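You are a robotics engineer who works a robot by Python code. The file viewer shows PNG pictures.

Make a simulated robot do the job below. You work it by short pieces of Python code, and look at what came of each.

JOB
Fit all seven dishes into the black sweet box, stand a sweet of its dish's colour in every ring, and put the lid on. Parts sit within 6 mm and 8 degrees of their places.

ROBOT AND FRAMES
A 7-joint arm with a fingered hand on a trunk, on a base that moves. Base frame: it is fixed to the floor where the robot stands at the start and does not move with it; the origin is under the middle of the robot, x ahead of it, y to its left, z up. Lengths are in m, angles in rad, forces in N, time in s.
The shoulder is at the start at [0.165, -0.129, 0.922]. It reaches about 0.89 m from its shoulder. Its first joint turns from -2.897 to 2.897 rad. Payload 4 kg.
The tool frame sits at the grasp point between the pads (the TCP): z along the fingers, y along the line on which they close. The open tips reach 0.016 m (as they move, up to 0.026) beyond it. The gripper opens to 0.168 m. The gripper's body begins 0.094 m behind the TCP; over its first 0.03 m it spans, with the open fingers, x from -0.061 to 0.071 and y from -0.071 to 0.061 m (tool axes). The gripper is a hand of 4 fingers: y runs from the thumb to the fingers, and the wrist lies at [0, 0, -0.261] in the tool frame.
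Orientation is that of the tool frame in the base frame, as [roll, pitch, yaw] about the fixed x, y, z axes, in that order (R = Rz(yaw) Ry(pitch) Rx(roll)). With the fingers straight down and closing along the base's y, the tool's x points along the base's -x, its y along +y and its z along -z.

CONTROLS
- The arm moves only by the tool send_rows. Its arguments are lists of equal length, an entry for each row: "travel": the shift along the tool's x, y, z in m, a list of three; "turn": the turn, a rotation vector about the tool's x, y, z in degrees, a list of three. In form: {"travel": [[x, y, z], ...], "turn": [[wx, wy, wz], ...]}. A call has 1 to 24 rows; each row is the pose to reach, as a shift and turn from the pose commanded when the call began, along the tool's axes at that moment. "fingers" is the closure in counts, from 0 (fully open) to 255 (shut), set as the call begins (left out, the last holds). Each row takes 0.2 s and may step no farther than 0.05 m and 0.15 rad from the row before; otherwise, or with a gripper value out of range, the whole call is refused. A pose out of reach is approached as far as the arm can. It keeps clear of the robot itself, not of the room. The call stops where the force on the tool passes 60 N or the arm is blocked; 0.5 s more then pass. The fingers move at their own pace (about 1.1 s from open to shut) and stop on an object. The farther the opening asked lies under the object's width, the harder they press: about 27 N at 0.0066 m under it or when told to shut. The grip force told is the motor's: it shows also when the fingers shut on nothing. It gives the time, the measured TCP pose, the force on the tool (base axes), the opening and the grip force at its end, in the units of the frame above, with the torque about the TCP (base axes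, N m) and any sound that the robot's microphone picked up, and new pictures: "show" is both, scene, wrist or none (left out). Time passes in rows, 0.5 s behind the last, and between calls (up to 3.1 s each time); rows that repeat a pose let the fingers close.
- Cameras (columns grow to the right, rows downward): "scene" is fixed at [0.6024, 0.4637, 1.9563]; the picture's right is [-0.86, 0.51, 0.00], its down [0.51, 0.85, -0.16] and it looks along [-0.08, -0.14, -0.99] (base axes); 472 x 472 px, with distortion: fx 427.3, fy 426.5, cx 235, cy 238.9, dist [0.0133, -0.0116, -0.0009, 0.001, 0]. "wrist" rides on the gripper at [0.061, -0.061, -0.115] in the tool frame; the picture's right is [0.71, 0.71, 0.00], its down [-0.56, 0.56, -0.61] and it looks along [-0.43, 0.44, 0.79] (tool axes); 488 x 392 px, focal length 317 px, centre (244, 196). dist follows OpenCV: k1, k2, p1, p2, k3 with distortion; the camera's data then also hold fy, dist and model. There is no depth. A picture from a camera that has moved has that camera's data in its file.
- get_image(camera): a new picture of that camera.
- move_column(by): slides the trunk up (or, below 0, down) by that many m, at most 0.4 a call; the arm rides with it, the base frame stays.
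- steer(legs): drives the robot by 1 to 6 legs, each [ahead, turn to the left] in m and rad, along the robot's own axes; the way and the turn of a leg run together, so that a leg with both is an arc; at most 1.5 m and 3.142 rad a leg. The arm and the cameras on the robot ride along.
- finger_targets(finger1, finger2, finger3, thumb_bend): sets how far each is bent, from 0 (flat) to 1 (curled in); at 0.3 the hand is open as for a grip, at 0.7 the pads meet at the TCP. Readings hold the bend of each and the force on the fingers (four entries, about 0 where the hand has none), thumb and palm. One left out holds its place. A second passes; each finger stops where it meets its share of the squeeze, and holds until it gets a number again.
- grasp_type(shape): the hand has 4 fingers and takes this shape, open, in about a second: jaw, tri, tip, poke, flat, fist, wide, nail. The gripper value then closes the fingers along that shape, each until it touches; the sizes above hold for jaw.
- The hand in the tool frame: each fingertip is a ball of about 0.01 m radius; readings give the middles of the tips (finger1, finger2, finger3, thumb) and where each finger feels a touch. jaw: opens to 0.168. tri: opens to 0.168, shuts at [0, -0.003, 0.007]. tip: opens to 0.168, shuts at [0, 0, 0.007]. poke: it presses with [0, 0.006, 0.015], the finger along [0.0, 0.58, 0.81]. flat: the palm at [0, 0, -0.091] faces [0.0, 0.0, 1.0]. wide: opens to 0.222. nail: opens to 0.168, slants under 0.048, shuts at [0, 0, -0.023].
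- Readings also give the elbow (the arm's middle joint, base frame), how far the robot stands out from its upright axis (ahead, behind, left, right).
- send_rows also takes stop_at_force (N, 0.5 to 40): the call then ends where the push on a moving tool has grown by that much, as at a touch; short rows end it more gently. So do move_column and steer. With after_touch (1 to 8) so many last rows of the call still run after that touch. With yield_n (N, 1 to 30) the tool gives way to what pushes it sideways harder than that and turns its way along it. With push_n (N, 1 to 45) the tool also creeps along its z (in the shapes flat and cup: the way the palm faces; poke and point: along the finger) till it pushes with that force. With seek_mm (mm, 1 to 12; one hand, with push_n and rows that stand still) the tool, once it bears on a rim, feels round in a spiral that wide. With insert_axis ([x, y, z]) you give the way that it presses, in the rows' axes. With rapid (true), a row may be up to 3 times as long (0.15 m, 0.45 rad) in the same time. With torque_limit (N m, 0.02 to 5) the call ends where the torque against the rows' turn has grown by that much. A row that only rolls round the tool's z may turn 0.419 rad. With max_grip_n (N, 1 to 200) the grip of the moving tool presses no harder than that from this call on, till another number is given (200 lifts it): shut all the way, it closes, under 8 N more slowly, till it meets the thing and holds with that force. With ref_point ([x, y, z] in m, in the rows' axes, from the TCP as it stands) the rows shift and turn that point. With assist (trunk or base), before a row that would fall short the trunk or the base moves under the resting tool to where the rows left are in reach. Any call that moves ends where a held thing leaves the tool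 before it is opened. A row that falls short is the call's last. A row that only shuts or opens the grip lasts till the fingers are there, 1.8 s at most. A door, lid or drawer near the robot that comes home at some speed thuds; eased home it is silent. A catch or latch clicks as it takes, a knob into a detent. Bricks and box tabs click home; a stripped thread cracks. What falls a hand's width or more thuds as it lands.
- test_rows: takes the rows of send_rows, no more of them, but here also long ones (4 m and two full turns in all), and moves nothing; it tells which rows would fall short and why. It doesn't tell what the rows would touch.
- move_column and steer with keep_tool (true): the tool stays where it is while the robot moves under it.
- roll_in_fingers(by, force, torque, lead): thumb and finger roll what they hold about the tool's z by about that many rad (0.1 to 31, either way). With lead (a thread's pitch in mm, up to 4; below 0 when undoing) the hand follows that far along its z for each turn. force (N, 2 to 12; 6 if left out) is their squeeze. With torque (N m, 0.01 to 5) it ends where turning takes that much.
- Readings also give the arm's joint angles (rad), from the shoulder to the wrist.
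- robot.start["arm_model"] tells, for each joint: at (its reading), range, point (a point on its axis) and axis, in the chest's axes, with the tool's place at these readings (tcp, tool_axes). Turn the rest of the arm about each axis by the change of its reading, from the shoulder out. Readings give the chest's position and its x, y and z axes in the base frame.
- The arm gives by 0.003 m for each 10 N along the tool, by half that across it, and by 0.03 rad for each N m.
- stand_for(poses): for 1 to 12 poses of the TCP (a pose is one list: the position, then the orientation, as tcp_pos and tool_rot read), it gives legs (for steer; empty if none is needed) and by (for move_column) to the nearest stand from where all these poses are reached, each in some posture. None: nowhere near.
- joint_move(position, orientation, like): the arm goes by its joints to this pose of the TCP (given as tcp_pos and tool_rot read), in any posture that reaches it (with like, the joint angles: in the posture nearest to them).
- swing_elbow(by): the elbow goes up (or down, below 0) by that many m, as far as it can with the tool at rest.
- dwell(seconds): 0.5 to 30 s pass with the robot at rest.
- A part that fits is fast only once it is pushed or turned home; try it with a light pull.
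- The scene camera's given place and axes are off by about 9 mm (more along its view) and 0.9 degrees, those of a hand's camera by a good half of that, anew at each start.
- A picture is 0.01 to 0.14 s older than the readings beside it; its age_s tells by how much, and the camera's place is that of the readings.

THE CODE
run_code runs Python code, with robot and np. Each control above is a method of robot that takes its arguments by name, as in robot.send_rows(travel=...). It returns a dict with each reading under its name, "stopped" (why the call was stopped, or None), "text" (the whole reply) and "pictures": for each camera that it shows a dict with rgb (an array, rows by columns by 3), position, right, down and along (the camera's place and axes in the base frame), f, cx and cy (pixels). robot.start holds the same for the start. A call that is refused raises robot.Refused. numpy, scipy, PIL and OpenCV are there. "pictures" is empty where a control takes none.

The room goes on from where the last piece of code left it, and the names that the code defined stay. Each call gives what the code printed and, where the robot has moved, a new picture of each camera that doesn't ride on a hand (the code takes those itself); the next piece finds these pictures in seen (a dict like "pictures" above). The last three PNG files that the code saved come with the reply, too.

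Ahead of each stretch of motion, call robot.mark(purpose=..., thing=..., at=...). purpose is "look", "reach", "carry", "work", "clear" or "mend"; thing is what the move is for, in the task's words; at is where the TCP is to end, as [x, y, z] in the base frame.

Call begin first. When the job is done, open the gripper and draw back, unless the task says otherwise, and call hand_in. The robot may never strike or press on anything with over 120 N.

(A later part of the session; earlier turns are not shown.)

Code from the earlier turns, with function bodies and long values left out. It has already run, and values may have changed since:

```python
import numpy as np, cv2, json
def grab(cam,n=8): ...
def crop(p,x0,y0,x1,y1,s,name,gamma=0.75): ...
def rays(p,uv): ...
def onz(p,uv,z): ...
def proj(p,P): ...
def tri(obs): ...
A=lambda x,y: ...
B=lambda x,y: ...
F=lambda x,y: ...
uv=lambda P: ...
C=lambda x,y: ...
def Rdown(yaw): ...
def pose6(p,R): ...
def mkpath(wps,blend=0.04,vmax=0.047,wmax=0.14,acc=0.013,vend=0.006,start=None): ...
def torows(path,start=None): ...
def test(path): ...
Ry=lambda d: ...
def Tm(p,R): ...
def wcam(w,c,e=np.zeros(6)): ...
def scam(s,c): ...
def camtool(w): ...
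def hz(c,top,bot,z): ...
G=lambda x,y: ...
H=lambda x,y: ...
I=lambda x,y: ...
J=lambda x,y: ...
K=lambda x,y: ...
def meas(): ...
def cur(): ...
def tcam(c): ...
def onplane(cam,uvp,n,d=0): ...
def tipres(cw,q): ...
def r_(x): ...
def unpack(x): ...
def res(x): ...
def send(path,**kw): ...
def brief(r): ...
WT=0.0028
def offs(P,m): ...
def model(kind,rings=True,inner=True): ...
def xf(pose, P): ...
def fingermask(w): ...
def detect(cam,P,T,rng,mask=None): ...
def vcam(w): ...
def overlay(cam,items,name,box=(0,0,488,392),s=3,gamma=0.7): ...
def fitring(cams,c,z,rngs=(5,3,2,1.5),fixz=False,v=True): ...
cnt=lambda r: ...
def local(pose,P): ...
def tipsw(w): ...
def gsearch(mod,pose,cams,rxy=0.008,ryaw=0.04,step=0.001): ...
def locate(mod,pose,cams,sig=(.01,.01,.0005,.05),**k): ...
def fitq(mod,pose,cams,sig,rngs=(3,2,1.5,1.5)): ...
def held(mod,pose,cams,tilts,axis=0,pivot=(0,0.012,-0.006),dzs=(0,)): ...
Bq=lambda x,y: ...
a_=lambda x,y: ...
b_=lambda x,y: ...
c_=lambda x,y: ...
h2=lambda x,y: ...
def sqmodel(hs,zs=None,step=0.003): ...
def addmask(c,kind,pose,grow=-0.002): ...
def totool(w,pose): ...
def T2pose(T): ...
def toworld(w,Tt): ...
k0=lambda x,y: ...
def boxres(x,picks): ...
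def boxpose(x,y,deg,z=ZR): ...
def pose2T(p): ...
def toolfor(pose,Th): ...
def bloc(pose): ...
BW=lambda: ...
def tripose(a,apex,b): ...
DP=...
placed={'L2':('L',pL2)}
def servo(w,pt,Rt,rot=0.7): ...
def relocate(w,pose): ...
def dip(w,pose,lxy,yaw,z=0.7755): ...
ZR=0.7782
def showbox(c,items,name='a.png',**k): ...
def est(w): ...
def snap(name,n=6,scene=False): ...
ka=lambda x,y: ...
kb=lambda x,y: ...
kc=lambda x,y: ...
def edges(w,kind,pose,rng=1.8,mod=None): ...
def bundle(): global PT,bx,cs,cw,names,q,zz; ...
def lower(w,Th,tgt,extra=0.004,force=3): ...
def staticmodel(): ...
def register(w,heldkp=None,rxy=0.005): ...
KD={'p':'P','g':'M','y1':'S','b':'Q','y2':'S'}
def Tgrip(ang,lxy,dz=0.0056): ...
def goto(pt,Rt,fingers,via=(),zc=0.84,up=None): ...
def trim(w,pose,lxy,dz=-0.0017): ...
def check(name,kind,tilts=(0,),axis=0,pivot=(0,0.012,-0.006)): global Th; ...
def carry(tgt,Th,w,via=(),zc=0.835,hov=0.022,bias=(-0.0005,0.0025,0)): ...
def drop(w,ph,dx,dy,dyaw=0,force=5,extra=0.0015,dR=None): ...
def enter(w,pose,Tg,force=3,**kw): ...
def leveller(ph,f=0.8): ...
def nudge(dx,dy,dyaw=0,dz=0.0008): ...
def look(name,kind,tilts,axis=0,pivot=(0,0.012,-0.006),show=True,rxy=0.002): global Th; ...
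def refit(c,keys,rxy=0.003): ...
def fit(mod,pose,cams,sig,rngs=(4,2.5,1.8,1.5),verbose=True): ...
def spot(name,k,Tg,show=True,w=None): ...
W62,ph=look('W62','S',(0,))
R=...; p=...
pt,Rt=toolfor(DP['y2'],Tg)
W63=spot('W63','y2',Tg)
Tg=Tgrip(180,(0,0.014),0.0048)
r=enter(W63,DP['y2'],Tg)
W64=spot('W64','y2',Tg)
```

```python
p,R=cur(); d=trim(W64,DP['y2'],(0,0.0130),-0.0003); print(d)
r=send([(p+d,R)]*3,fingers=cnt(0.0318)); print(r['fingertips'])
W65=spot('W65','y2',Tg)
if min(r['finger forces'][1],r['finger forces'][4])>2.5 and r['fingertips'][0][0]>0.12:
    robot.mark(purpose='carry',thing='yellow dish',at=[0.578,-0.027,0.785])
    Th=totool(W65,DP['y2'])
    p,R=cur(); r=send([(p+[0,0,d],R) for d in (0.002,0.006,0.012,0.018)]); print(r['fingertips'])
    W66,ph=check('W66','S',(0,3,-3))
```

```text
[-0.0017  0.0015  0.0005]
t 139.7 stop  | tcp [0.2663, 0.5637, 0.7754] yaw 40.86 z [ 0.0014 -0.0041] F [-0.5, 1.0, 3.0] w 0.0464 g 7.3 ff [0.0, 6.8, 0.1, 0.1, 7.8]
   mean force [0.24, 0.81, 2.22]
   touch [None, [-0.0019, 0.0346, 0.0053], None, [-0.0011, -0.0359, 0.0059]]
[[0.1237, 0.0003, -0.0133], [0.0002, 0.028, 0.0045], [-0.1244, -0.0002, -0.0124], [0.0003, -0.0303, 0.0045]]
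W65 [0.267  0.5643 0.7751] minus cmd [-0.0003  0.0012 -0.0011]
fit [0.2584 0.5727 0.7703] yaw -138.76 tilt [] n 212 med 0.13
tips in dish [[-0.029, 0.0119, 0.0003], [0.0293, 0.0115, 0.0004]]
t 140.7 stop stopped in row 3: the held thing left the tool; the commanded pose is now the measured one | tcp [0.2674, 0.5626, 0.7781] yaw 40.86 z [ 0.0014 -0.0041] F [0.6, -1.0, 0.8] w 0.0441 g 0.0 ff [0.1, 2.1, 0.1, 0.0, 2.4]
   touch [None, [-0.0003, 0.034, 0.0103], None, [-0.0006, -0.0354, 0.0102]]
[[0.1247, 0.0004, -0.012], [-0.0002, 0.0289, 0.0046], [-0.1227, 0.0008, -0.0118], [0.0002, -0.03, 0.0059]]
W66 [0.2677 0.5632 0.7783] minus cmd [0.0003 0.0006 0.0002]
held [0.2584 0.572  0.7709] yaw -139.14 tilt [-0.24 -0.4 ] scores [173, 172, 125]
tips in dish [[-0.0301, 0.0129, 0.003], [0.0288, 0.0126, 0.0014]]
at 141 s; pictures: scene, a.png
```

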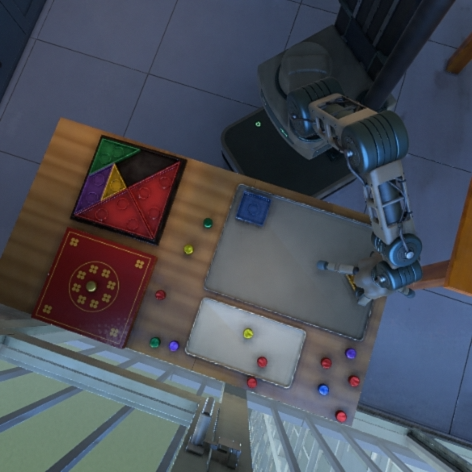

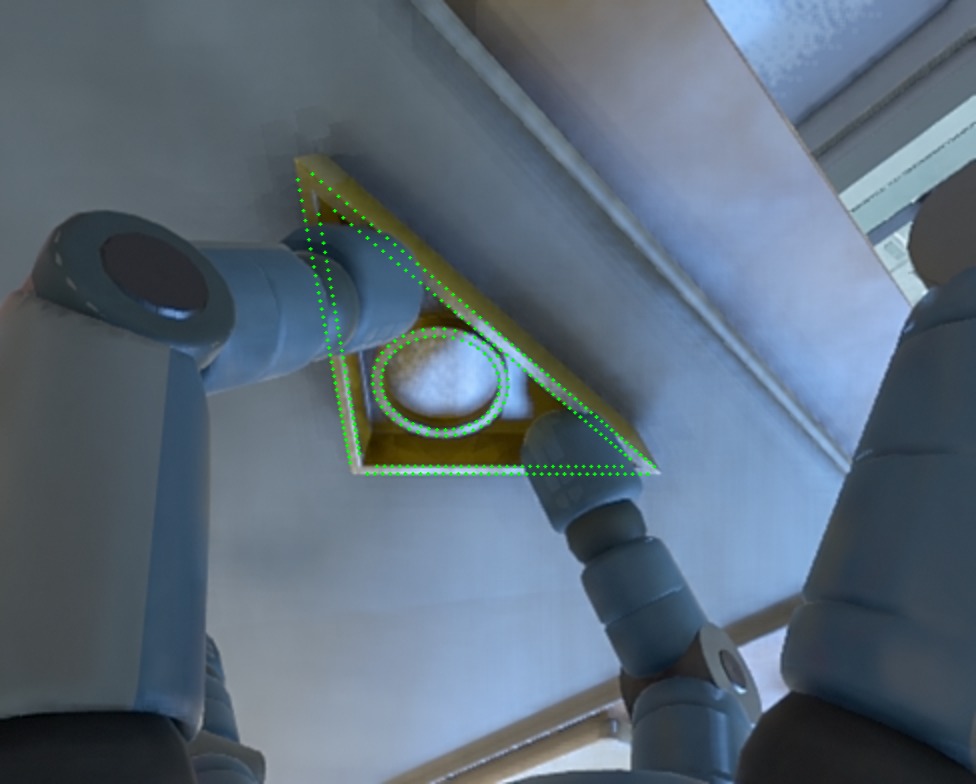

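```python
robot.mark(purpose='mend',thing='yellow dish',at=[0.267,0.563,0.776])
p,R=cur(); r=send([(p+[0,0,d],R) for d in (0,-0.001,-0.0018)],fingers=cnt(0.026)); print(r['fingertips'])
W67=spot('W67','y2',Tg)
```

```text
t 141.8 stop stopped in row 3: the held thing left the tool; the commanded pose is now the measured one | tcp [0.2674, 0.5618, 0.7784] yaw 40.86 z [ 0.0014 -0.0041] F [-0.7, 0.3, -1.6] w 0.0325 g 0.0 ff [0.0, 0.0, 0.1, 0.0, 0.1]
[[0.1235, 0.0003, -0.0129], [0.0003, 0.0242, 0.0061], [-0.1227, 0.0008, -0.0118], [-0.0003, -0.0249, 0.0059]]
W67 [0.2675 0.5636 0.7777] minus cmd [ 0.0001  0.0018 -0.0007]
fit [0.2578 0.5725 0.7704] yaw -139.12 tilt [] n 199 med 0.14
tips in dish [[-0.0256, 0.0128, 0.0012], [0.0235, 0.0134, 0.0015]]
at 142 s; pictures: scene, a.png
```

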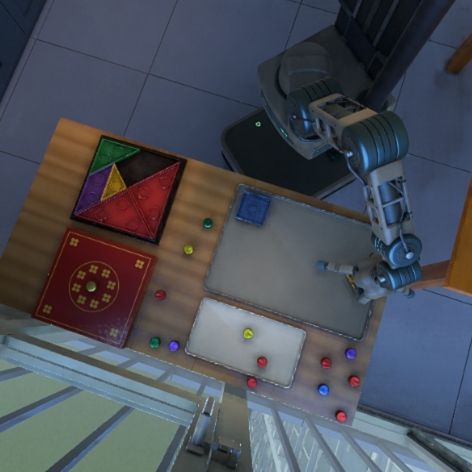

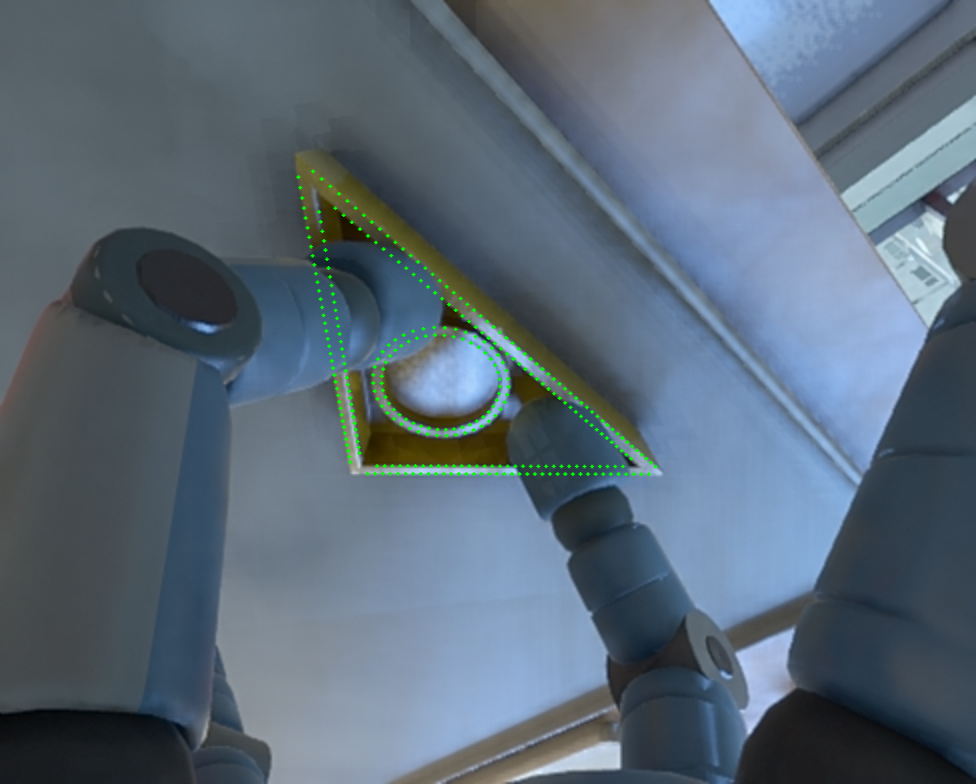

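```python
p,R=cur(); d=trim(W67,DP['y2'],(0,0.0131),-0.0003); print(d)
r=send([(p+d,R)])
p,R=cur(); r=send([(p,R)]*3,fingers=cnt(0.0322)); print(r['fingertips'])
W68=spot('W68','y2',Tg)
if min(r['finger forces'][1],r['finger forces'][4])>2.5 and r['gripper_force']<1:
    robot.mark(purpose='carry',thing='yellow dish',at=[0.578,-0.027,0.785])
    Th=totool(W68,DP['y2'])
    p,R=cur(); r=send([(p+[0,0,d],R) for d in (0.002,0.006,0.012,0.018)]); print(r['fingertips'])
    W69,ph=check('W69','S',(0,3,-3))
```

```text
[-0.0008 -0.0007 -0.0016]
t 142.3 stop  | tcp [0.2658, 0.5622, 0.7756] yaw 40.86 z [ 0.0014 -0.0041] F [0.4, 0.1, 1.9] w 0.0325 g 0.0 ff [0.0, 1.4, 0.1, 0.0, 0.9]
   touch [None, [0.0034, 0.0262, 0.0151], None, [0.0037, -0.0274, 0.0162]]
t 143.6 stop  | tcp [0.266, 0.5623, 0.7745] yaw 40.86 z [ 0.0014 -0.0041] F [-0.6, 0.2, 0.3] w 0.0422 g 0.0 ff [0.0, 0.0, 0.1, 0.1, 0.0]
   mean force [0.01, -0.06, 1.0]
[[0.1192, 0.0009, -0.0081], [0.0002, 0.0193, 0.0014], [-0.1196, -0.0001, -0.0083], [-0.0005, -0.0246, 0.0025]]
W68 [0.2657 0.5631 0.7743] minus cmd [-0.0008  0.002  -0.0024]
fit [0.2558 0.5725 0.7702] yaw -138.85 tilt [] n 198 med 0.15
tips in dish [[-0.0206, 0.0135, 0.0027], [0.0233, 0.0141, 0.0017]]
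at 144 s; pictures: scene, a.png
```

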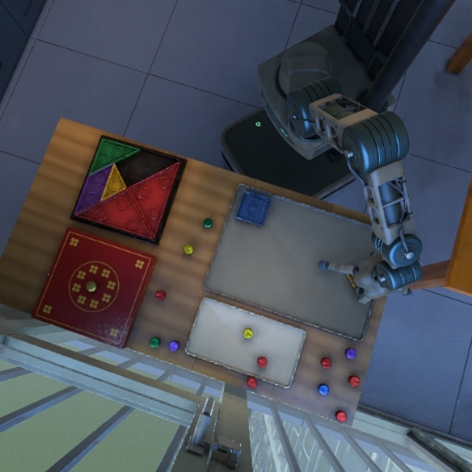

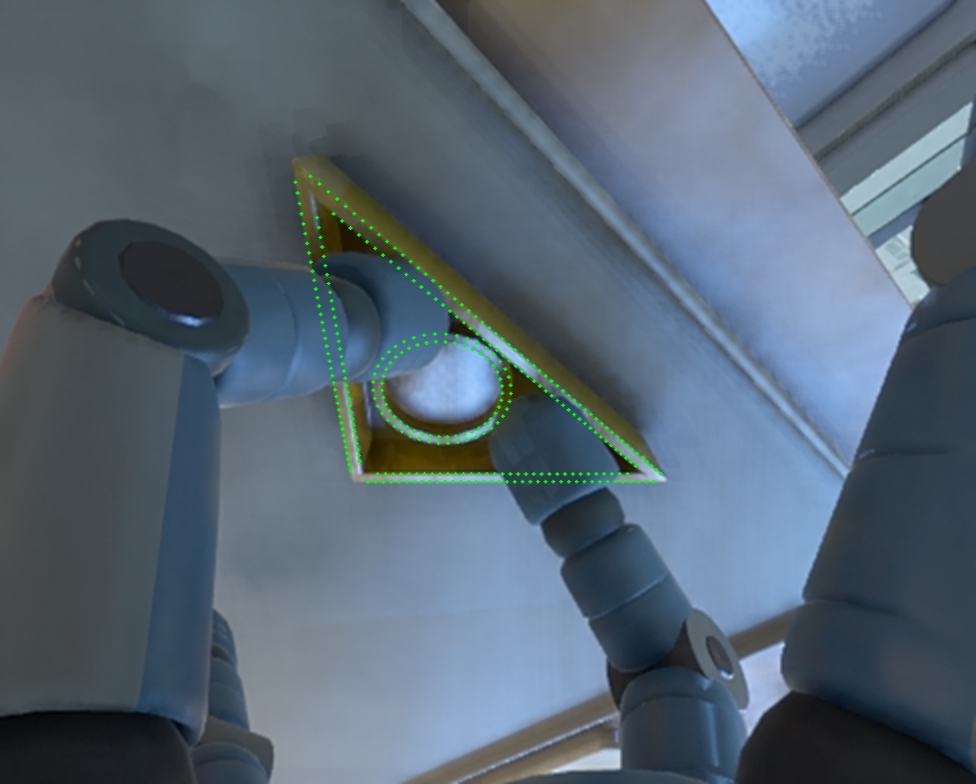

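```python
p,R=cur(); r=send([(p+[0,0,0.0016],R)]*3,fingers=cnt(0.0262)); print(r['fingertips'])
W69=spot('W69','y2',Tg,show=False)
```

```text
t 144.7 stop  | tcp [0.2662, 0.5616, 0.7758] yaw 40.86 z [ 0.0014 -0.0041] F [0.2, 0.4, -0.6] w 0.0316 g 0.0 ff [0.0, 0.0, 0.1, 0.0, 0.0]
   mean force [0.07, 0.19, 0.1]
[[0.124, -0.0003, -0.0127], [-0.0007, 0.0255, 0.0069], [-0.1235, 0.0, -0.0122], [-0.0008, -0.0262, 0.0073]]
W69 [0.266  0.5628 0.7757] minus cmd [-0.0006  0.0016 -0.0026]
fit [0.2557 0.5723 0.77  ] yaw -139.53 tilt [] n 215 med 0.23
tips in dish [[-0.0272, 0.0145, -0.0012], [0.0245, 0.015, -0.0015]]
at 145 s; pictures: scene
```

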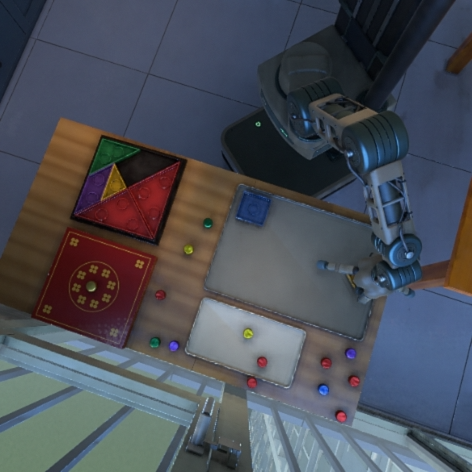

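```python
p,R=cur(); d=trim(W69,DP['y2'],(0,0.0133),-0.0008); print(d)
r=send([(p+d,R)]*3,fingers=cnt(0.0320)); print(r['fingertips'])
W70=spot('W70','y2',Tg)
if min(r['finger forces'][1],r['finger forces'][4])>2.5 and r['gripper_force']<1:
    robot.mark(purpose='carry',thing='yellow dish',at=[0.578,-0.027,0.785])
    Th=totool(W70,DP['y2'])
    p,R=cur(); r=send([(p+[0,0,d],R) for d in (0.002,0.006,0.012,0.018)]); print(r['fingertips'])
    W71,ph=check('W71','S',(0,3,-3))
```

```text
[-0.0019  0.0002  0.0006]
t 145.8 stop  | tcp [0.2632, 0.5623, 0.7776] yaw 40.86 z [ 0.0014 -0.0041] F [0.0, -0.2, -0.2] w 0.0439 g 0.0 ff [0.0, 3.6, 0.0, 0.1, 3.5]
   mean force [-0.06, -0.2, -0.7]
   touch [None, [-0.0008, 0.0335, 0.0103], None, [-0.0018, -0.0347, 0.0103]]
[[0.124, -0.0003, -0.0127], [-0.0006, 0.0286, 0.0062], [-0.1235, 0.0, -0.0122], [-0.0001, -0.0298, 0.006]]
W70 [0.2634 0.563  0.7775] minus cmd [-0.0012  0.0016 -0.0015]
fit [0.2544 0.5717 0.7702] yaw -139.06 tilt [] n 217 med 0.22
tips in dish [[-0.0297, 0.0131, 0.0011], [0.0287, 0.0126, 0.0014]]
t 147.1 stop  | tcp [0.2639, 0.5624, 0.7965] yaw 40.86 z [ 0.0014 -0.0041] F [0.4, 0.6, -0.3] w 0.0429 g 0.0 ff [0.0, 8.3, 0.1, 0.0, 7.8]
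   touch [None, [-0.0012, 0.0358, 0.0119], None, [-0.0012, -0.0361, 0.0122]]
[[0.124, -0.0003, -0.0127], [0.0, 0.0309, 0.0071], [-0.1232, -0.0007, -0.0128], [0.0, -0.0307, 0.0065]]
W71 [0.2639 0.5632 0.7962] minus cmd [-0.0008  0.0018 -0.0008]
held [0.2557 0.5724 0.7874] yaw -140.88 tilt [ 4.46 -5.11] scores [136, 123, 107]
tips in dish [[-0.0312, 0.0116, 0.0035], [0.0302, 0.0133, -0.0014]]
at 147 s; pictures: scene, a.png
```

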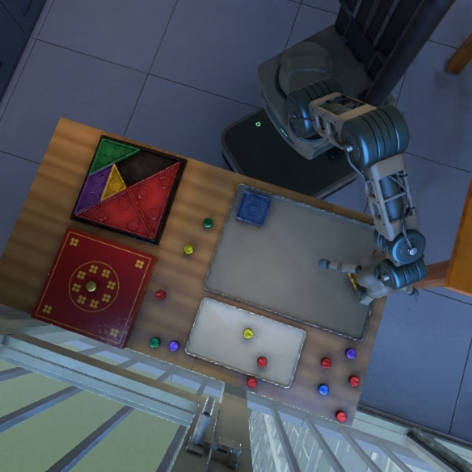

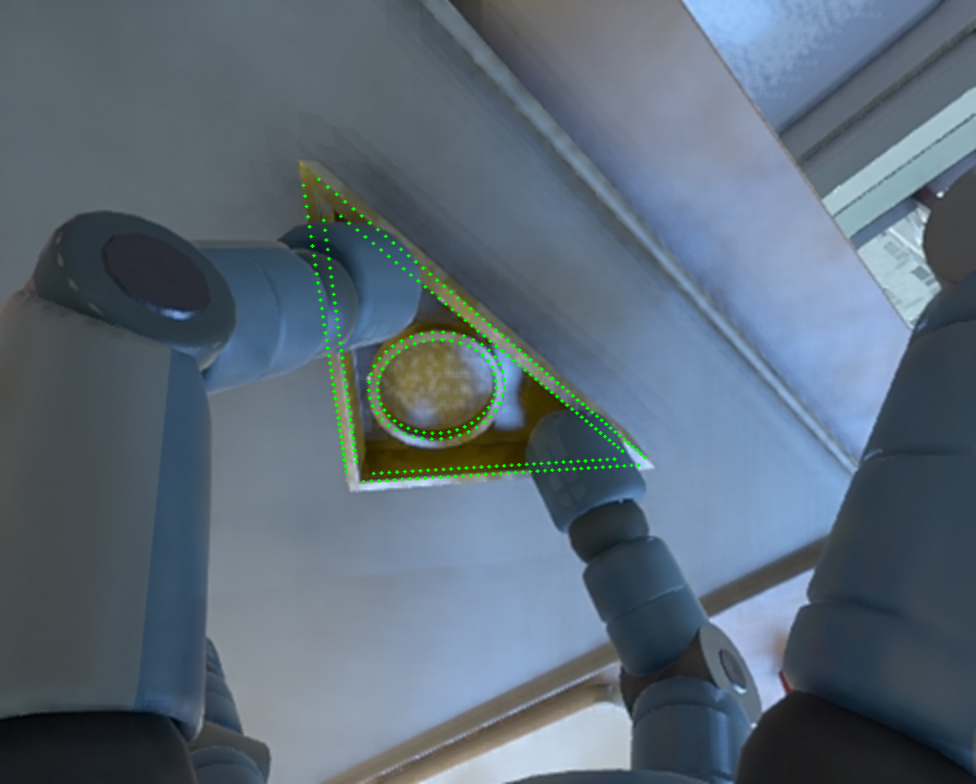

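```python
c=vcam(W71); mS=model('S'); ph=held(mS,np.r_[ph[:3],DP['y2'][3]],[c],(6,9,12,15),dzs=(0,-0.002)); Th=totool(W71,ph)
print(((tipsw(W71)-ph[:3])@pose2T(ph)[:3,:3])[[1,3]]); overlay(c,[(xf(ph,mS[0]),(0,255,0))],'a.png',(120,60,360,270),5)
```

```text
held [0.2563 0.5714 0.7848] yaw -139.10 tilt [ 8.69 -0.27] scores [172, 170, 170, 152, 152]
[[-0.0312  0.0118  0.0026]
 [ 0.0304  0.0119  0.0031]]
at 147 s; pictures: a.png
```

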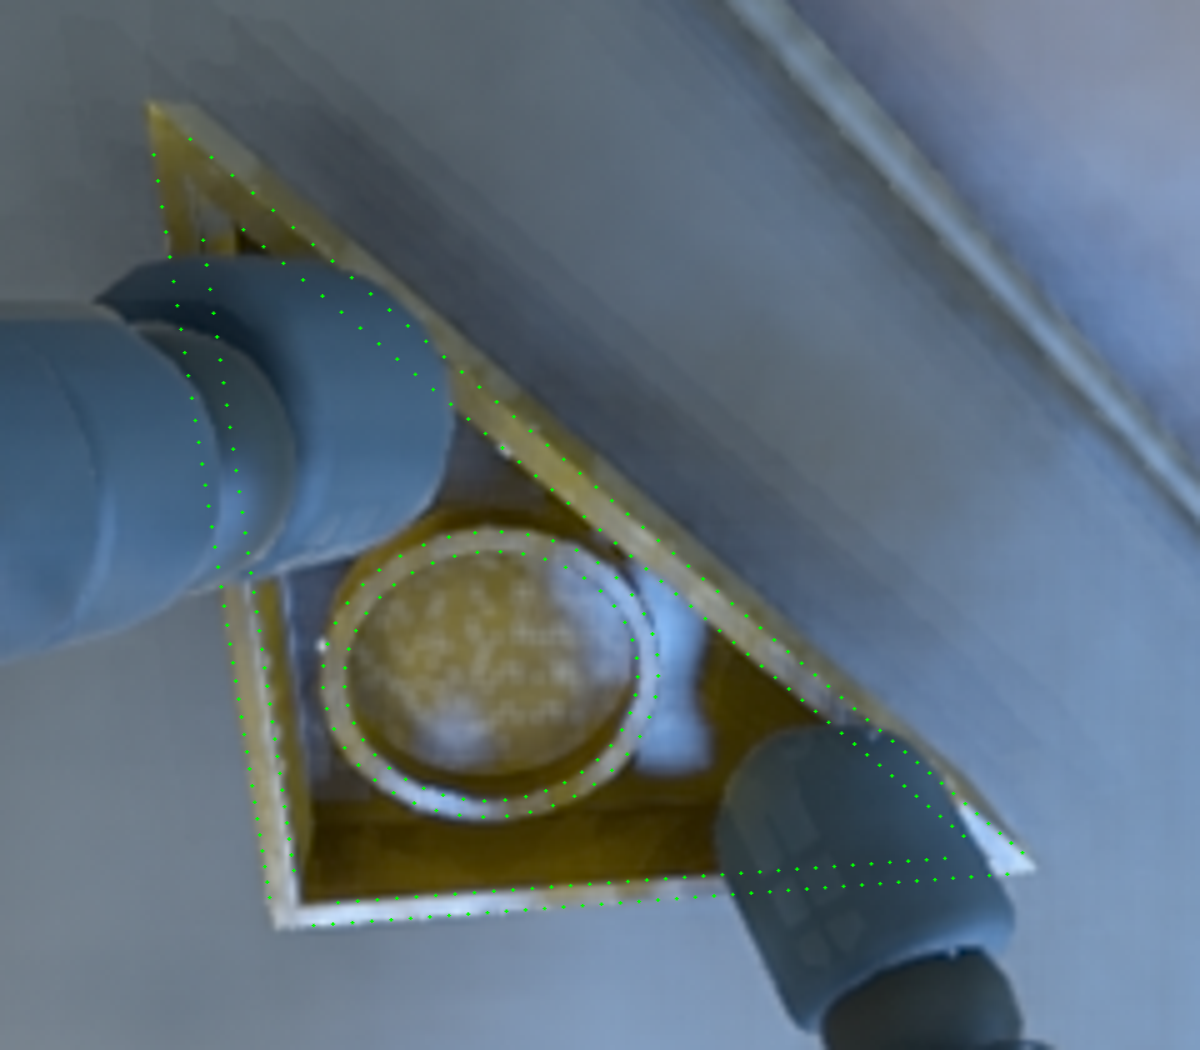

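```python
robot.mark(purpose='mend',thing='yellow dish',at=[0.264,0.563,0.776])
p,R=cur(); r=send([(p-[0,0,d],R) for d in (0.005,0.011,0.0145,0.016)])
p,R=cur(); r=send([(p,R)]*3,fingers=cnt(0.0258)); print(r['fingertips'])
W72=spot('W72','y2',Tg)
```

```text
t 148.4 stop  | tcp [0.2649, 0.5614, 0.781] yaw 40.86 z [ 0.0014 -0.0041] F [0.2, -0.6, 2.0] w 0.045 g 0.0 ff [0.0, 8.9, 0.0, 0.1, 8.9]
   touch [None, [-0.0008, 0.0353, 0.0111], None, [-0.0007, -0.037, 0.0099]]
t 149.6 stop stopped in row 3: the held thing left the tool; the commanded pose is now the measured one | tcp [0.2643, 0.5621, 0.7789] yaw 40.86 z [ 0.0014 -0.0041] F [-0.2, -0.2, -1.2] w 0.0324 g 0.1 ff [0.0, 0.1, 0.1, 0.0, 0.0]
   mean force [0.13, -0.17, 1.61]
[[0.1232, 0.0008, -0.0115], [-0.0004, 0.0221, 0.0056], [-0.1224, 0.0001, -0.0124], [0.0005, -0.0254, 0.0057]]
W72 [0.2645 0.5631 0.78  ] minus cmd [0.0002 0.001  0.0011]
fit [0.2557 0.5724 0.7703] yaw -139.16 tilt [] n 208 med 0.19
tips in dish [[-0.0227, 0.0132, 0.004], [0.0248, 0.0123, 0.004]]
at 150 s; pictures: scene, a.png
```

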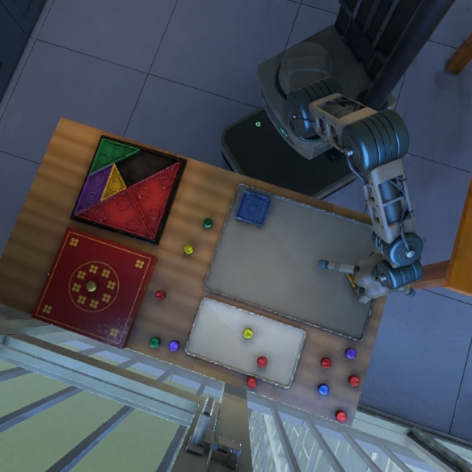

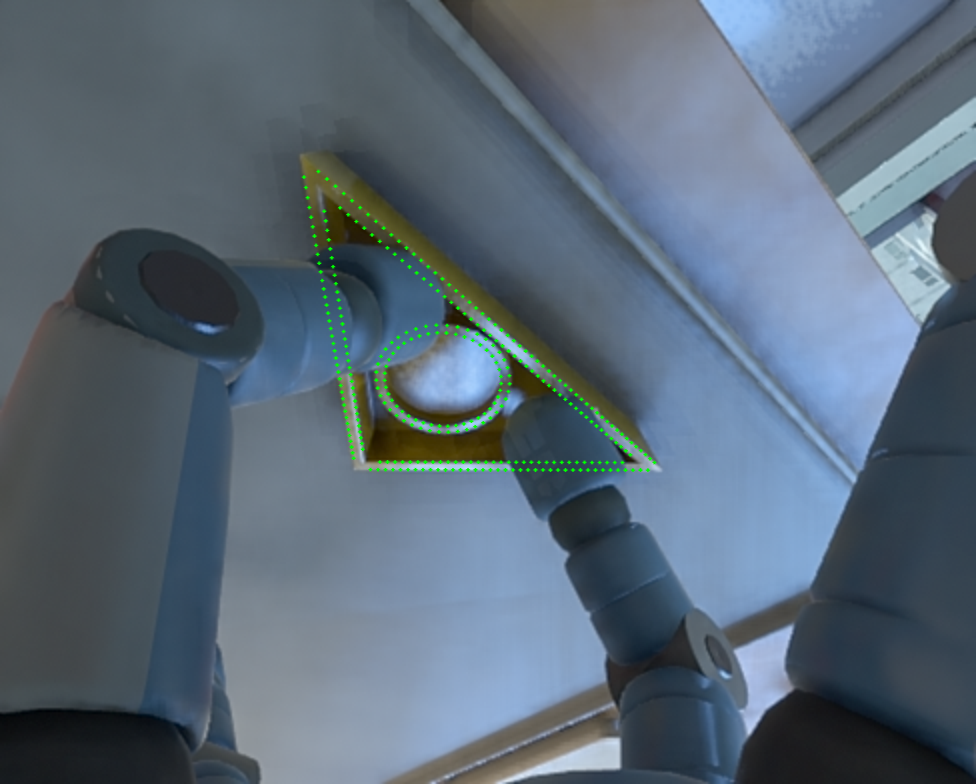

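```python
p,R=cur(); d=trim(W72,DP['y2'],(0,0.0132),0); d[2]=-0.0028
r=send([(p+d*0.6,R),(p+d,R),(p+d,R)]); print(r['fingertips'])
W73=spot('W73','y2',Tg,show=False); print('TCP over rim',W73['tp'][2]-DP['y2'][2])
```

```text
t 150.5 stop  | tcp [0.2659, 0.561, 0.7758] yaw 40.86 z [ 0.0014 -0.0041] F [-1.1, 0.0, -0.5] w 0.032 g 0.0 ff [0.1, 0.1, 0.1, 0.0, 0.0]
[[0.1248, -0.0002, -0.0128], [0.0002, 0.0251, 0.0061], [-0.1238, -0.0005, -0.0133], [0.0007, -0.0246, 0.0065]]
W73 [0.2656 0.5624 0.7761] minus cmd [ 0.0001 -0.0001  0.    ]
fit [0.2551 0.5724 0.7702] yaw -139.08 tilt [] n 207 med 0.24
tips in dish [[-0.0264, 0.0143, -0.0001], [0.0233, 0.0138, -0.0005]]
TCP over rim 0.005995162812297061
at 151 s; pictures: scene
```

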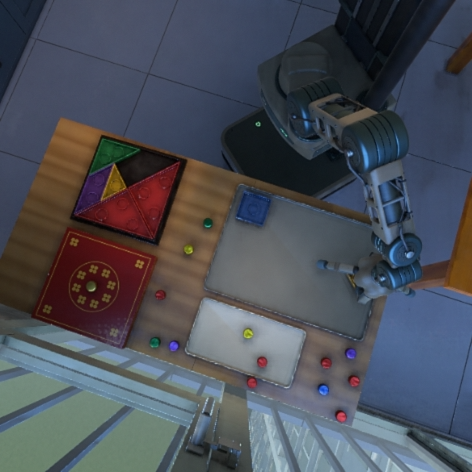

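```python
p,R=cur()
r=send([(p,R)]*3,fingers=cnt(0.0320)); print(r['fingertips'])
W74=spot('W74','y2',Tg)
if min(r['finger forces'][1],r['finger forces'][4])>2.5 and r['gripper_force']<1:
    robot.mark(purpose='carry',thing='yellow dish',at=[0.578,-0.027,0.785])
    Th=totool(W74,DP['y2'])
    p,R=cur(); r=send([(p+[0,0,d],R) for d in (0.002,0.006,0.012,0.018)]); print(r['fingertips'])
    W75,ph=check('W75','S',(0,3,-3,6,9))
```

```text
t 152.0 stop  | tcp [0.2656, 0.5612, 0.7763] yaw 40.86 z [ 0.0014 -0.0041] F [-0.3, 0.5, 1.8] w 0.0433 g 0.1 ff [0.1, 6.1, 0.0, 0.0, 6.1]
   mean force [-0.36, 0.31, 0.97]
   touch [None, [-0.0019, 0.0351, 0.0078], None, [-0.0019, -0.0358, 0.0086]]
[[0.1248, -0.0002, -0.0128], [0.0009, 0.0284, 0.0066], [-0.1238, -0.0005, -0.0133], [0.0004, -0.0301, 0.0059]]
W74 [0.2653 0.5626 0.7767] minus cmd [-0.0001  0.0001  0.0006]
fit [0.2565 0.5712 0.77  ] yaw -138.94 tilt [] n 214 med 0.14
tips in dish [[-0.0294, 0.0115, 0.0001], [0.0291, 0.0119, 0.0008]]
t 153.3 stop  | tcp [0.2654, 0.562, 0.7941] yaw 40.86 z [ 0.0014 -0.0041] F [-0.1, -0.3, -0.5] w 0.0427 g 0.2 ff [0.0, 9.2, 0.0, 0.1, 9.4]
   touch [None, [-0.0007, 0.0349, 0.0098], None, [-0.0007, -0.0357, 0.0102]]
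[[0.1248, -0.0002, -0.0128], [0.0, 0.0302, 0.0062], [-0.1238, -0.0005, -0.0133], [0.0003, -0.0308, 0.0072]]
W75 [0.2656 0.563  0.794 ] minus cmd [ 0.0001  0.0005 -0.0001]
held [0.2571 0.5712 0.7863] yaw -138.85 tilt [0.84 0.19] scores [164, 126, 120, 118, 118]
tips in dish [[-0.0311, 0.0119, 0.0012], [0.0299, 0.0113, 0.0005]]
at 153 s; pictures: scene, a.png
```

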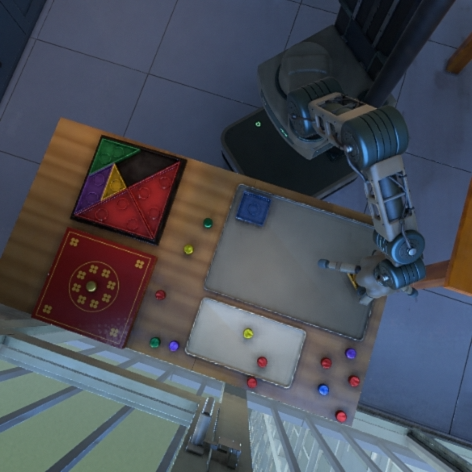

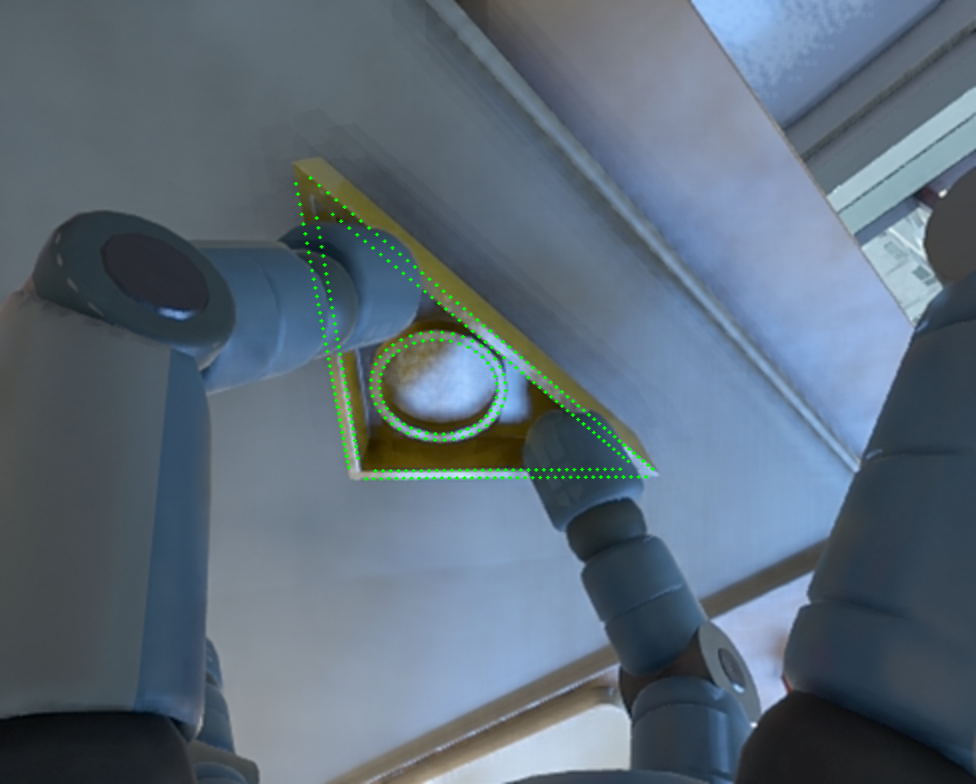

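```python
tgt=np.r_[boxpose(-0.0603,-0.1203,0),0,0]
pt,Rt=toolfor(tgt,Th); print(pt,np.degrees(np.arctan2(Rt[1,1],Rt[0,1])))
robot.mark(purpose='carry',thing='second yellow dish',at=pt.tolist())
r=carry(tgt,Th,W75,via=[(0.44,0.32)],zc=0.825,bias=(0,0,0))
W76,ph=look('W76','S',(0,3,6,9))
```

```text
[ 0.5779 -0.0257  0.7855] 132.2085942303487
21 every row is in reach
fingertips at the last pose, as now bent (base frame): [[0.487, -0.11, 0.823],
t 157.9 stop  | tcp [0.5787, -0.0261, 0.8077] yaw 132.27 z [-0.0038 -0.0137] F [0.2, -0.2, -0.9] w 0.0437 g 0.1 ff [0.0, 18.7, 0.0, 0.0, 17.7]
   touch [None, [-0.0013, 0.0359, 0.0119], None, [-0.0017, -0.0365, 0.0115]]
W76 [ 0.5785 -0.027   0.8079] minus cmd [ 0.0007 -0.0008  0.0002]
held [ 0.5708 -0.0353  0.7992] yaw -47.67 tilt [ 3.72 -0.62] scores [165, 128, 112, 95]
register [-0.3  2.5  0.5  0.1  0.3  0.3] 423
in box [ -61.1 -118.7   24.4   -0.1    3.7   -0.6] corners [[-119.1, -117.8, 23.8], [-3.0, -118.0, 25.0], [-61.0, -60.0, 28.2]]
at 158 s; pictures: scene, a.png
```

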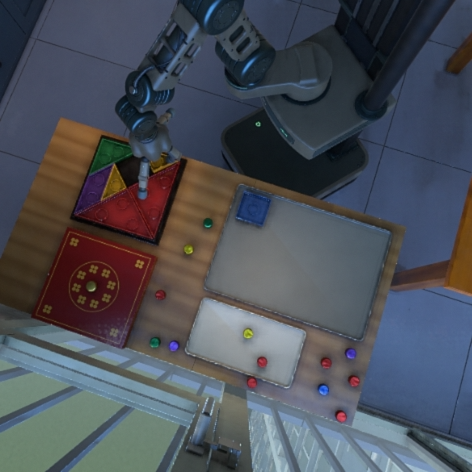

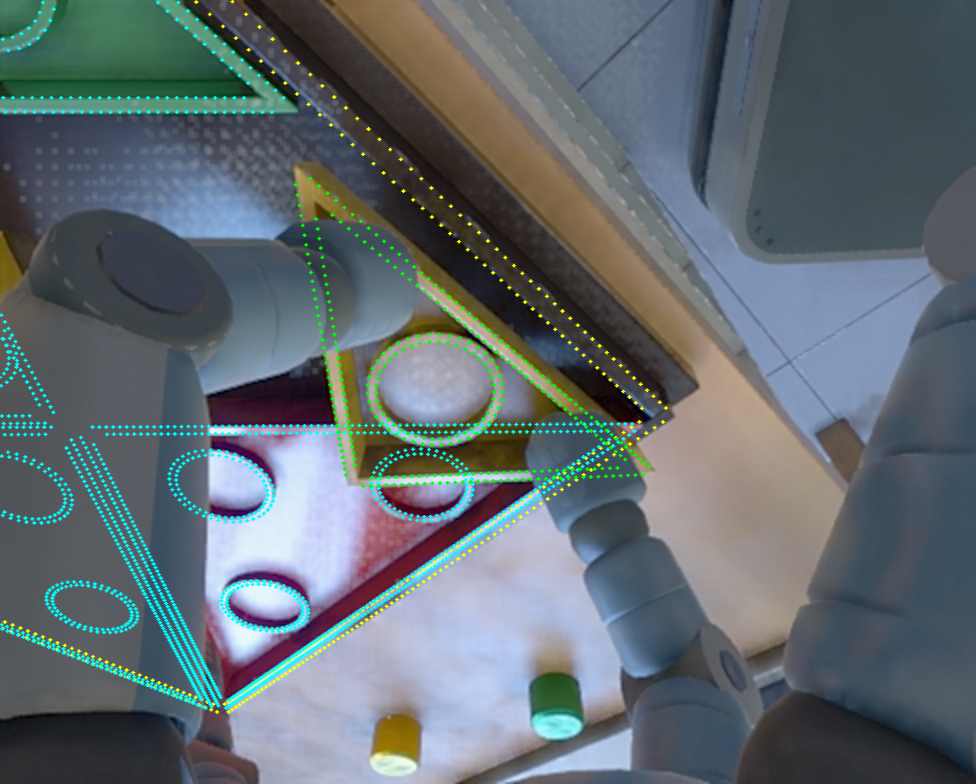

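```python
r=drop(W76,ph,0.0006,-0.0013,0,force=5,dR=leveller(ph,0.5))
W77,ph=look('W77','S',(0,2,4))
```

```text
t 159.9 stop  | tcp [0.5777, -0.0278, 0.7871] yaw 132.31 z [-0.0357 -0.0276] F [-0.2, 1.0, 3.2] w 0.044 g 0.0 ff [0.1, 19.4, 0.1, 0.0, 19.4]
   touch [None, [-0.001, 0.0363, 0.0119], None, [-0.0013, -0.0366, 0.0116]]
W77 [ 0.5768 -0.0285  0.7868] minus cmd [-0.0004 -0.001   0.0021]
held [ 0.5688 -0.037   0.7789] yaw -47.80 tilt [ 0.99 -0.23] scores [166, 165, 128]
register [ 0.   2.6  0.4 -1.   0.4  0.8] 366
in box [ -61.  -121.1    4.    -0.2    0.9   -0.3] corners [[-119.1, -120.1, 3.7], [-2.9, -120.5, 4.2], [-60.8, -62.2, 4.9]]
at 160 s; pictures: scene, a.png
```

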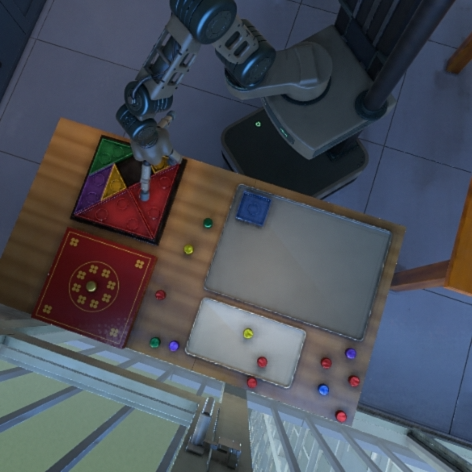

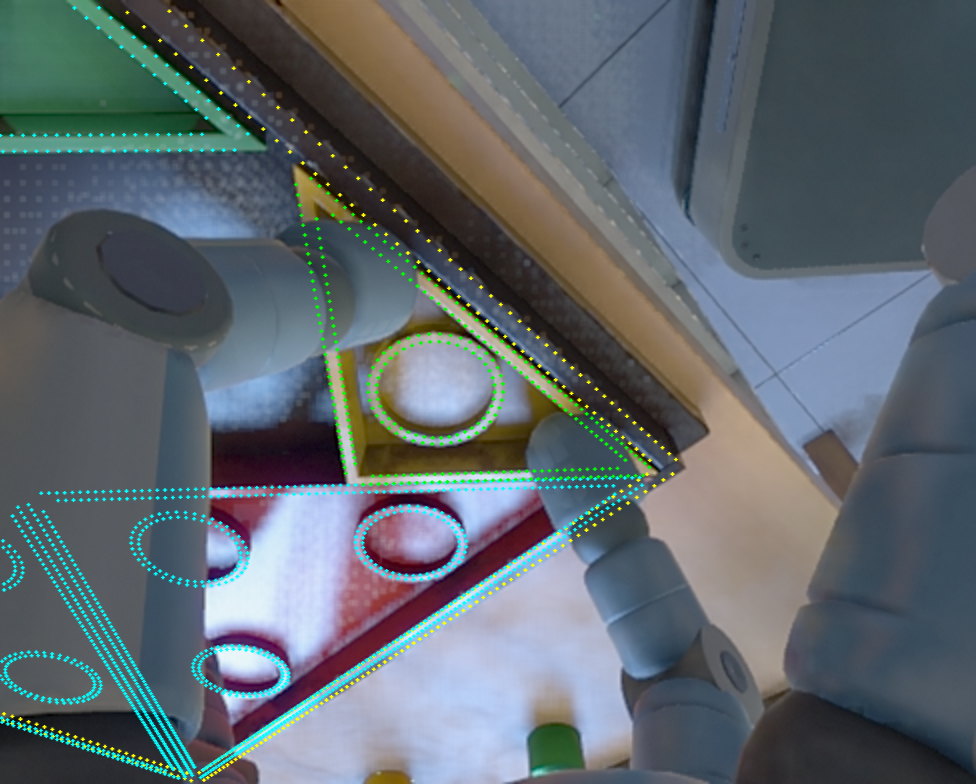

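```python
p,R=cur()
robot.mark(purpose='clear',thing='second yellow dish',at=(p+[0,0,0.025]).tolist())
r=send([(p+[0,0,0.0008],R)]+[(p+[0,0,0.0015],R)]*3,fingers=cnt(0.0255))
print(r['fingertips'])
```

```text
t 161.3 stop stopped in row 4: the held thing left the tool; the commanded pose is now the measured one | tcp [0.5783, -0.0273, 0.7861] yaw 132.31 z [-0.0343 -0.0291] F [0.5, 1.7, -0.2] w 0.0308 g 0.1 ff [0.1, 0.0, 0.1, 0.0, 0.4]
   mean force [-0.09, 0.2, -0.18]
   touch [None, None, None, [0.0089, -0.0252, 0.0095]]
[[0.1248, -0.0002, -0.0128], [-0.0001, 0.0251, 0.0078], [-0.1238, -0.0005, -0.0133], [0.0001, -0.0252, 0.0073]]
at 161 s; pictures: scene
```

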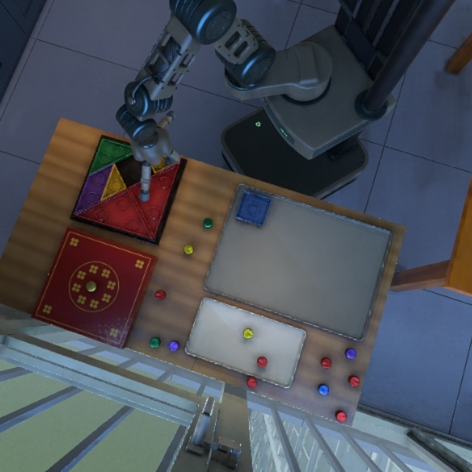

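```python
print('WT',WT,KD)
p,R=cur()
r=send([(p+[0,0,d],R) for d in (0.006,0.016,0.024)])
W78=snap('W78'); placed['S1']=('S',boxpose(-0.061,-0.1208,0)); c=register(W78,rxy=0.003); refit(c,['S1','M','L1']); showbox(c,[],'b.png',s=2)
Tq=Tgrip(135,(0,0),0.0055); pt,Rt=toolfor(np.r_[DP['b'][:2],0.7700,DP['b'][3],0,0],Tq); print(pt,np.degrees(np.arctan2(Rt[1,1],Rt[0,1])))
robot.mark(purpose='reach',thing='blue dish',at=pt.tolist())
path=goto(pt+[0,0,0.024],Rt,None,zc=0.825,up=False)
r=send(path,fingers=cnt(0.036))
W79=spot('W79','b',Tq)
```

```text
WT 0.0028 {'p': 'P', 'g': 'M', 'y1': 'S', 'b': 'Q', 'y2': 'S'}
t 162.4 stop  | tcp [0.5777, -0.0277, 0.8101] yaw 132.31 z [-0.0343 -0.0291] F [0.1, -0.1, 0.1] w 0.0307 g 0.0 ff [0.1, 0.0, 0.0, 0.1, 0.0]
W78 [ 0.5779 -0.0287  0.8097] minus cmd [-0.0004 -0.0014 -0.0004]
register [0.4 2.8 0.9 1.6 0.2 0. ] 744
fit [ 0.5687 -0.0343  0.7781] yaw -47.71 tilt [] n 232 med 0.25
S1 [ -61.1 -121.1    2.9   -0.1]
fit [ 0.6964 -0.0821  0.7782] yaw -182.60 tilt [] n 98 med 0.23
M [  60.3  -59.1    2.9 -135. ]
fit [0.6167 0.0898 0.7782] yaw -137.36 tilt [] n 313 med 0.21
L1 [-120.3   -1.9    2.9  -89.8]
[0.4191 0.2353 0.7755] 86.07379785945628
11 every row is in reach
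fingertips at the last pose, as now bent (base frame): [[0.295, 0.244, 0.812], [0.421, 0.26, 0.792
t 165.0 stop  | tcp [0.4188, 0.2343, 0.799] yaw 85.90 z [ 0.0009 -0.0017] F [-0.8, 0.3, -0.2] w 0.0521 g 0.2 ff [0.0, 0.0, 0.0, 0.0, 0.0]
W79 [0.4181 0.2349 0.7992] minus cmd [-0.001  -0.0005 -0.0003]
fit [0.4197 0.2359 0.7699] yaw -48.84 tilt [] n 307 med 0.23
tips in dish [[-0.0263, 0.024, 0.0221], [0.0249, -0.0275, 0.0226]]
at 165 s; pictures: scene, b.png, a.png
```

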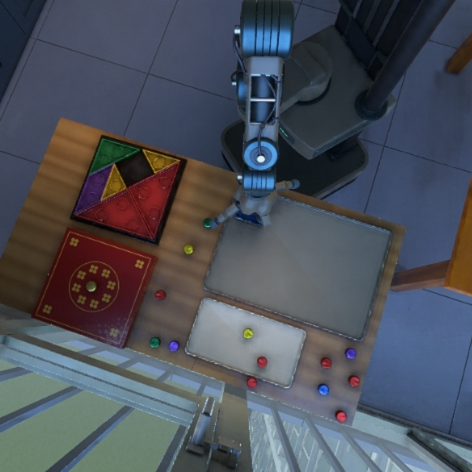

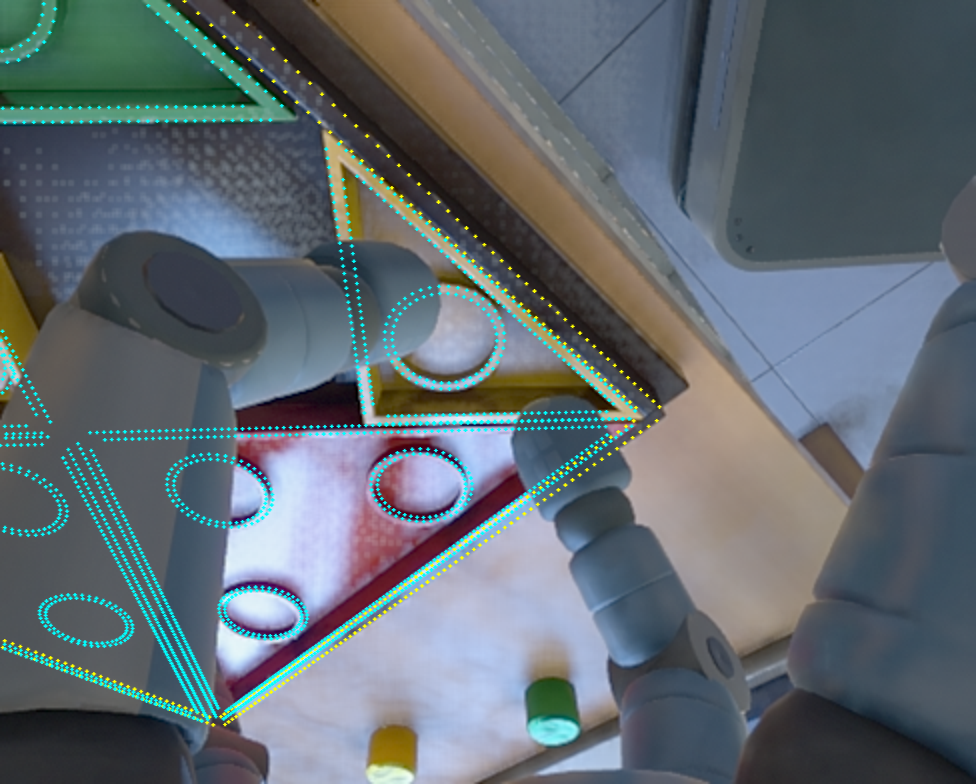

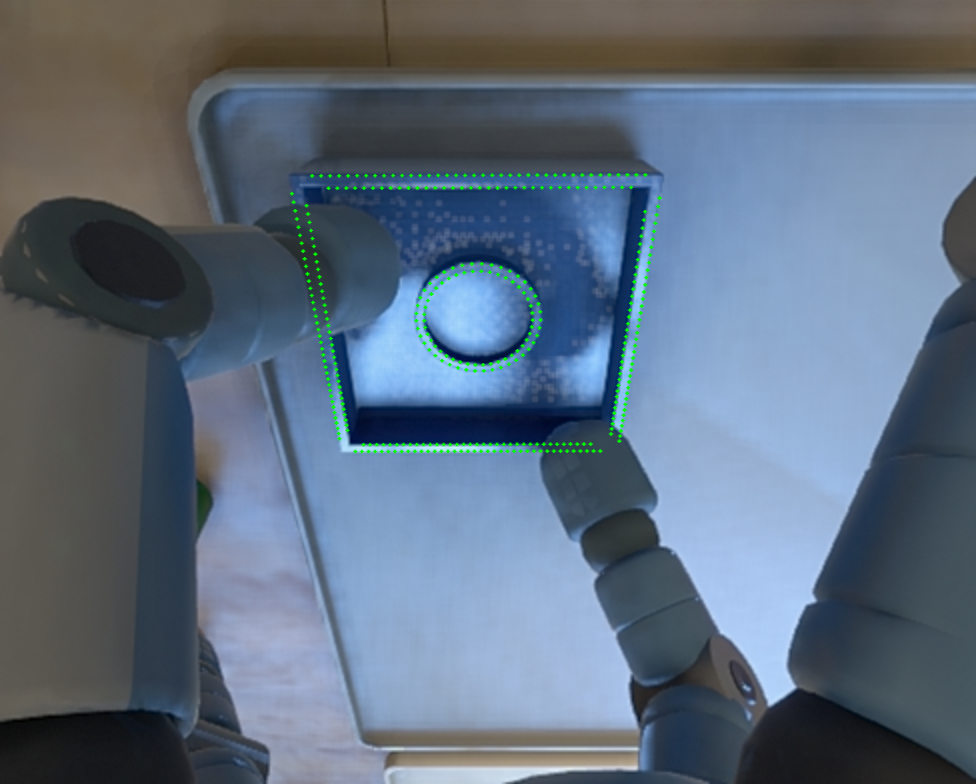

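```python
Tq=Tgrip(135,(0,0),0.0057)
r=enter(W79,np.r_[DP['b'][:4],0,0],Tq)
W80=spot('W80','b',Tq)
```

```text
t 166.7 stop  | tcp [0.4205, 0.2365, 0.7767] yaw 86.01 z [-0.0011 -0.0015] F [-0.4, 1.0, -0.7] w 0.0521 g 0.1 ff [0.0, 0.0, 0.0, 0.0, 0.0]
W80 [0.4199 0.2367 0.7767] minus cmd [-0.0009  0.0003  0.0007]
fit [0.4197 0.2358 0.7703] yaw -49.00 tilt [] n 297 med 0.25
tips in dish [[-0.0267, 0.0265, -0.0006], [0.0247, -0.0249, -0.0003]]
at 167 s; pictures: scene, a.png
```

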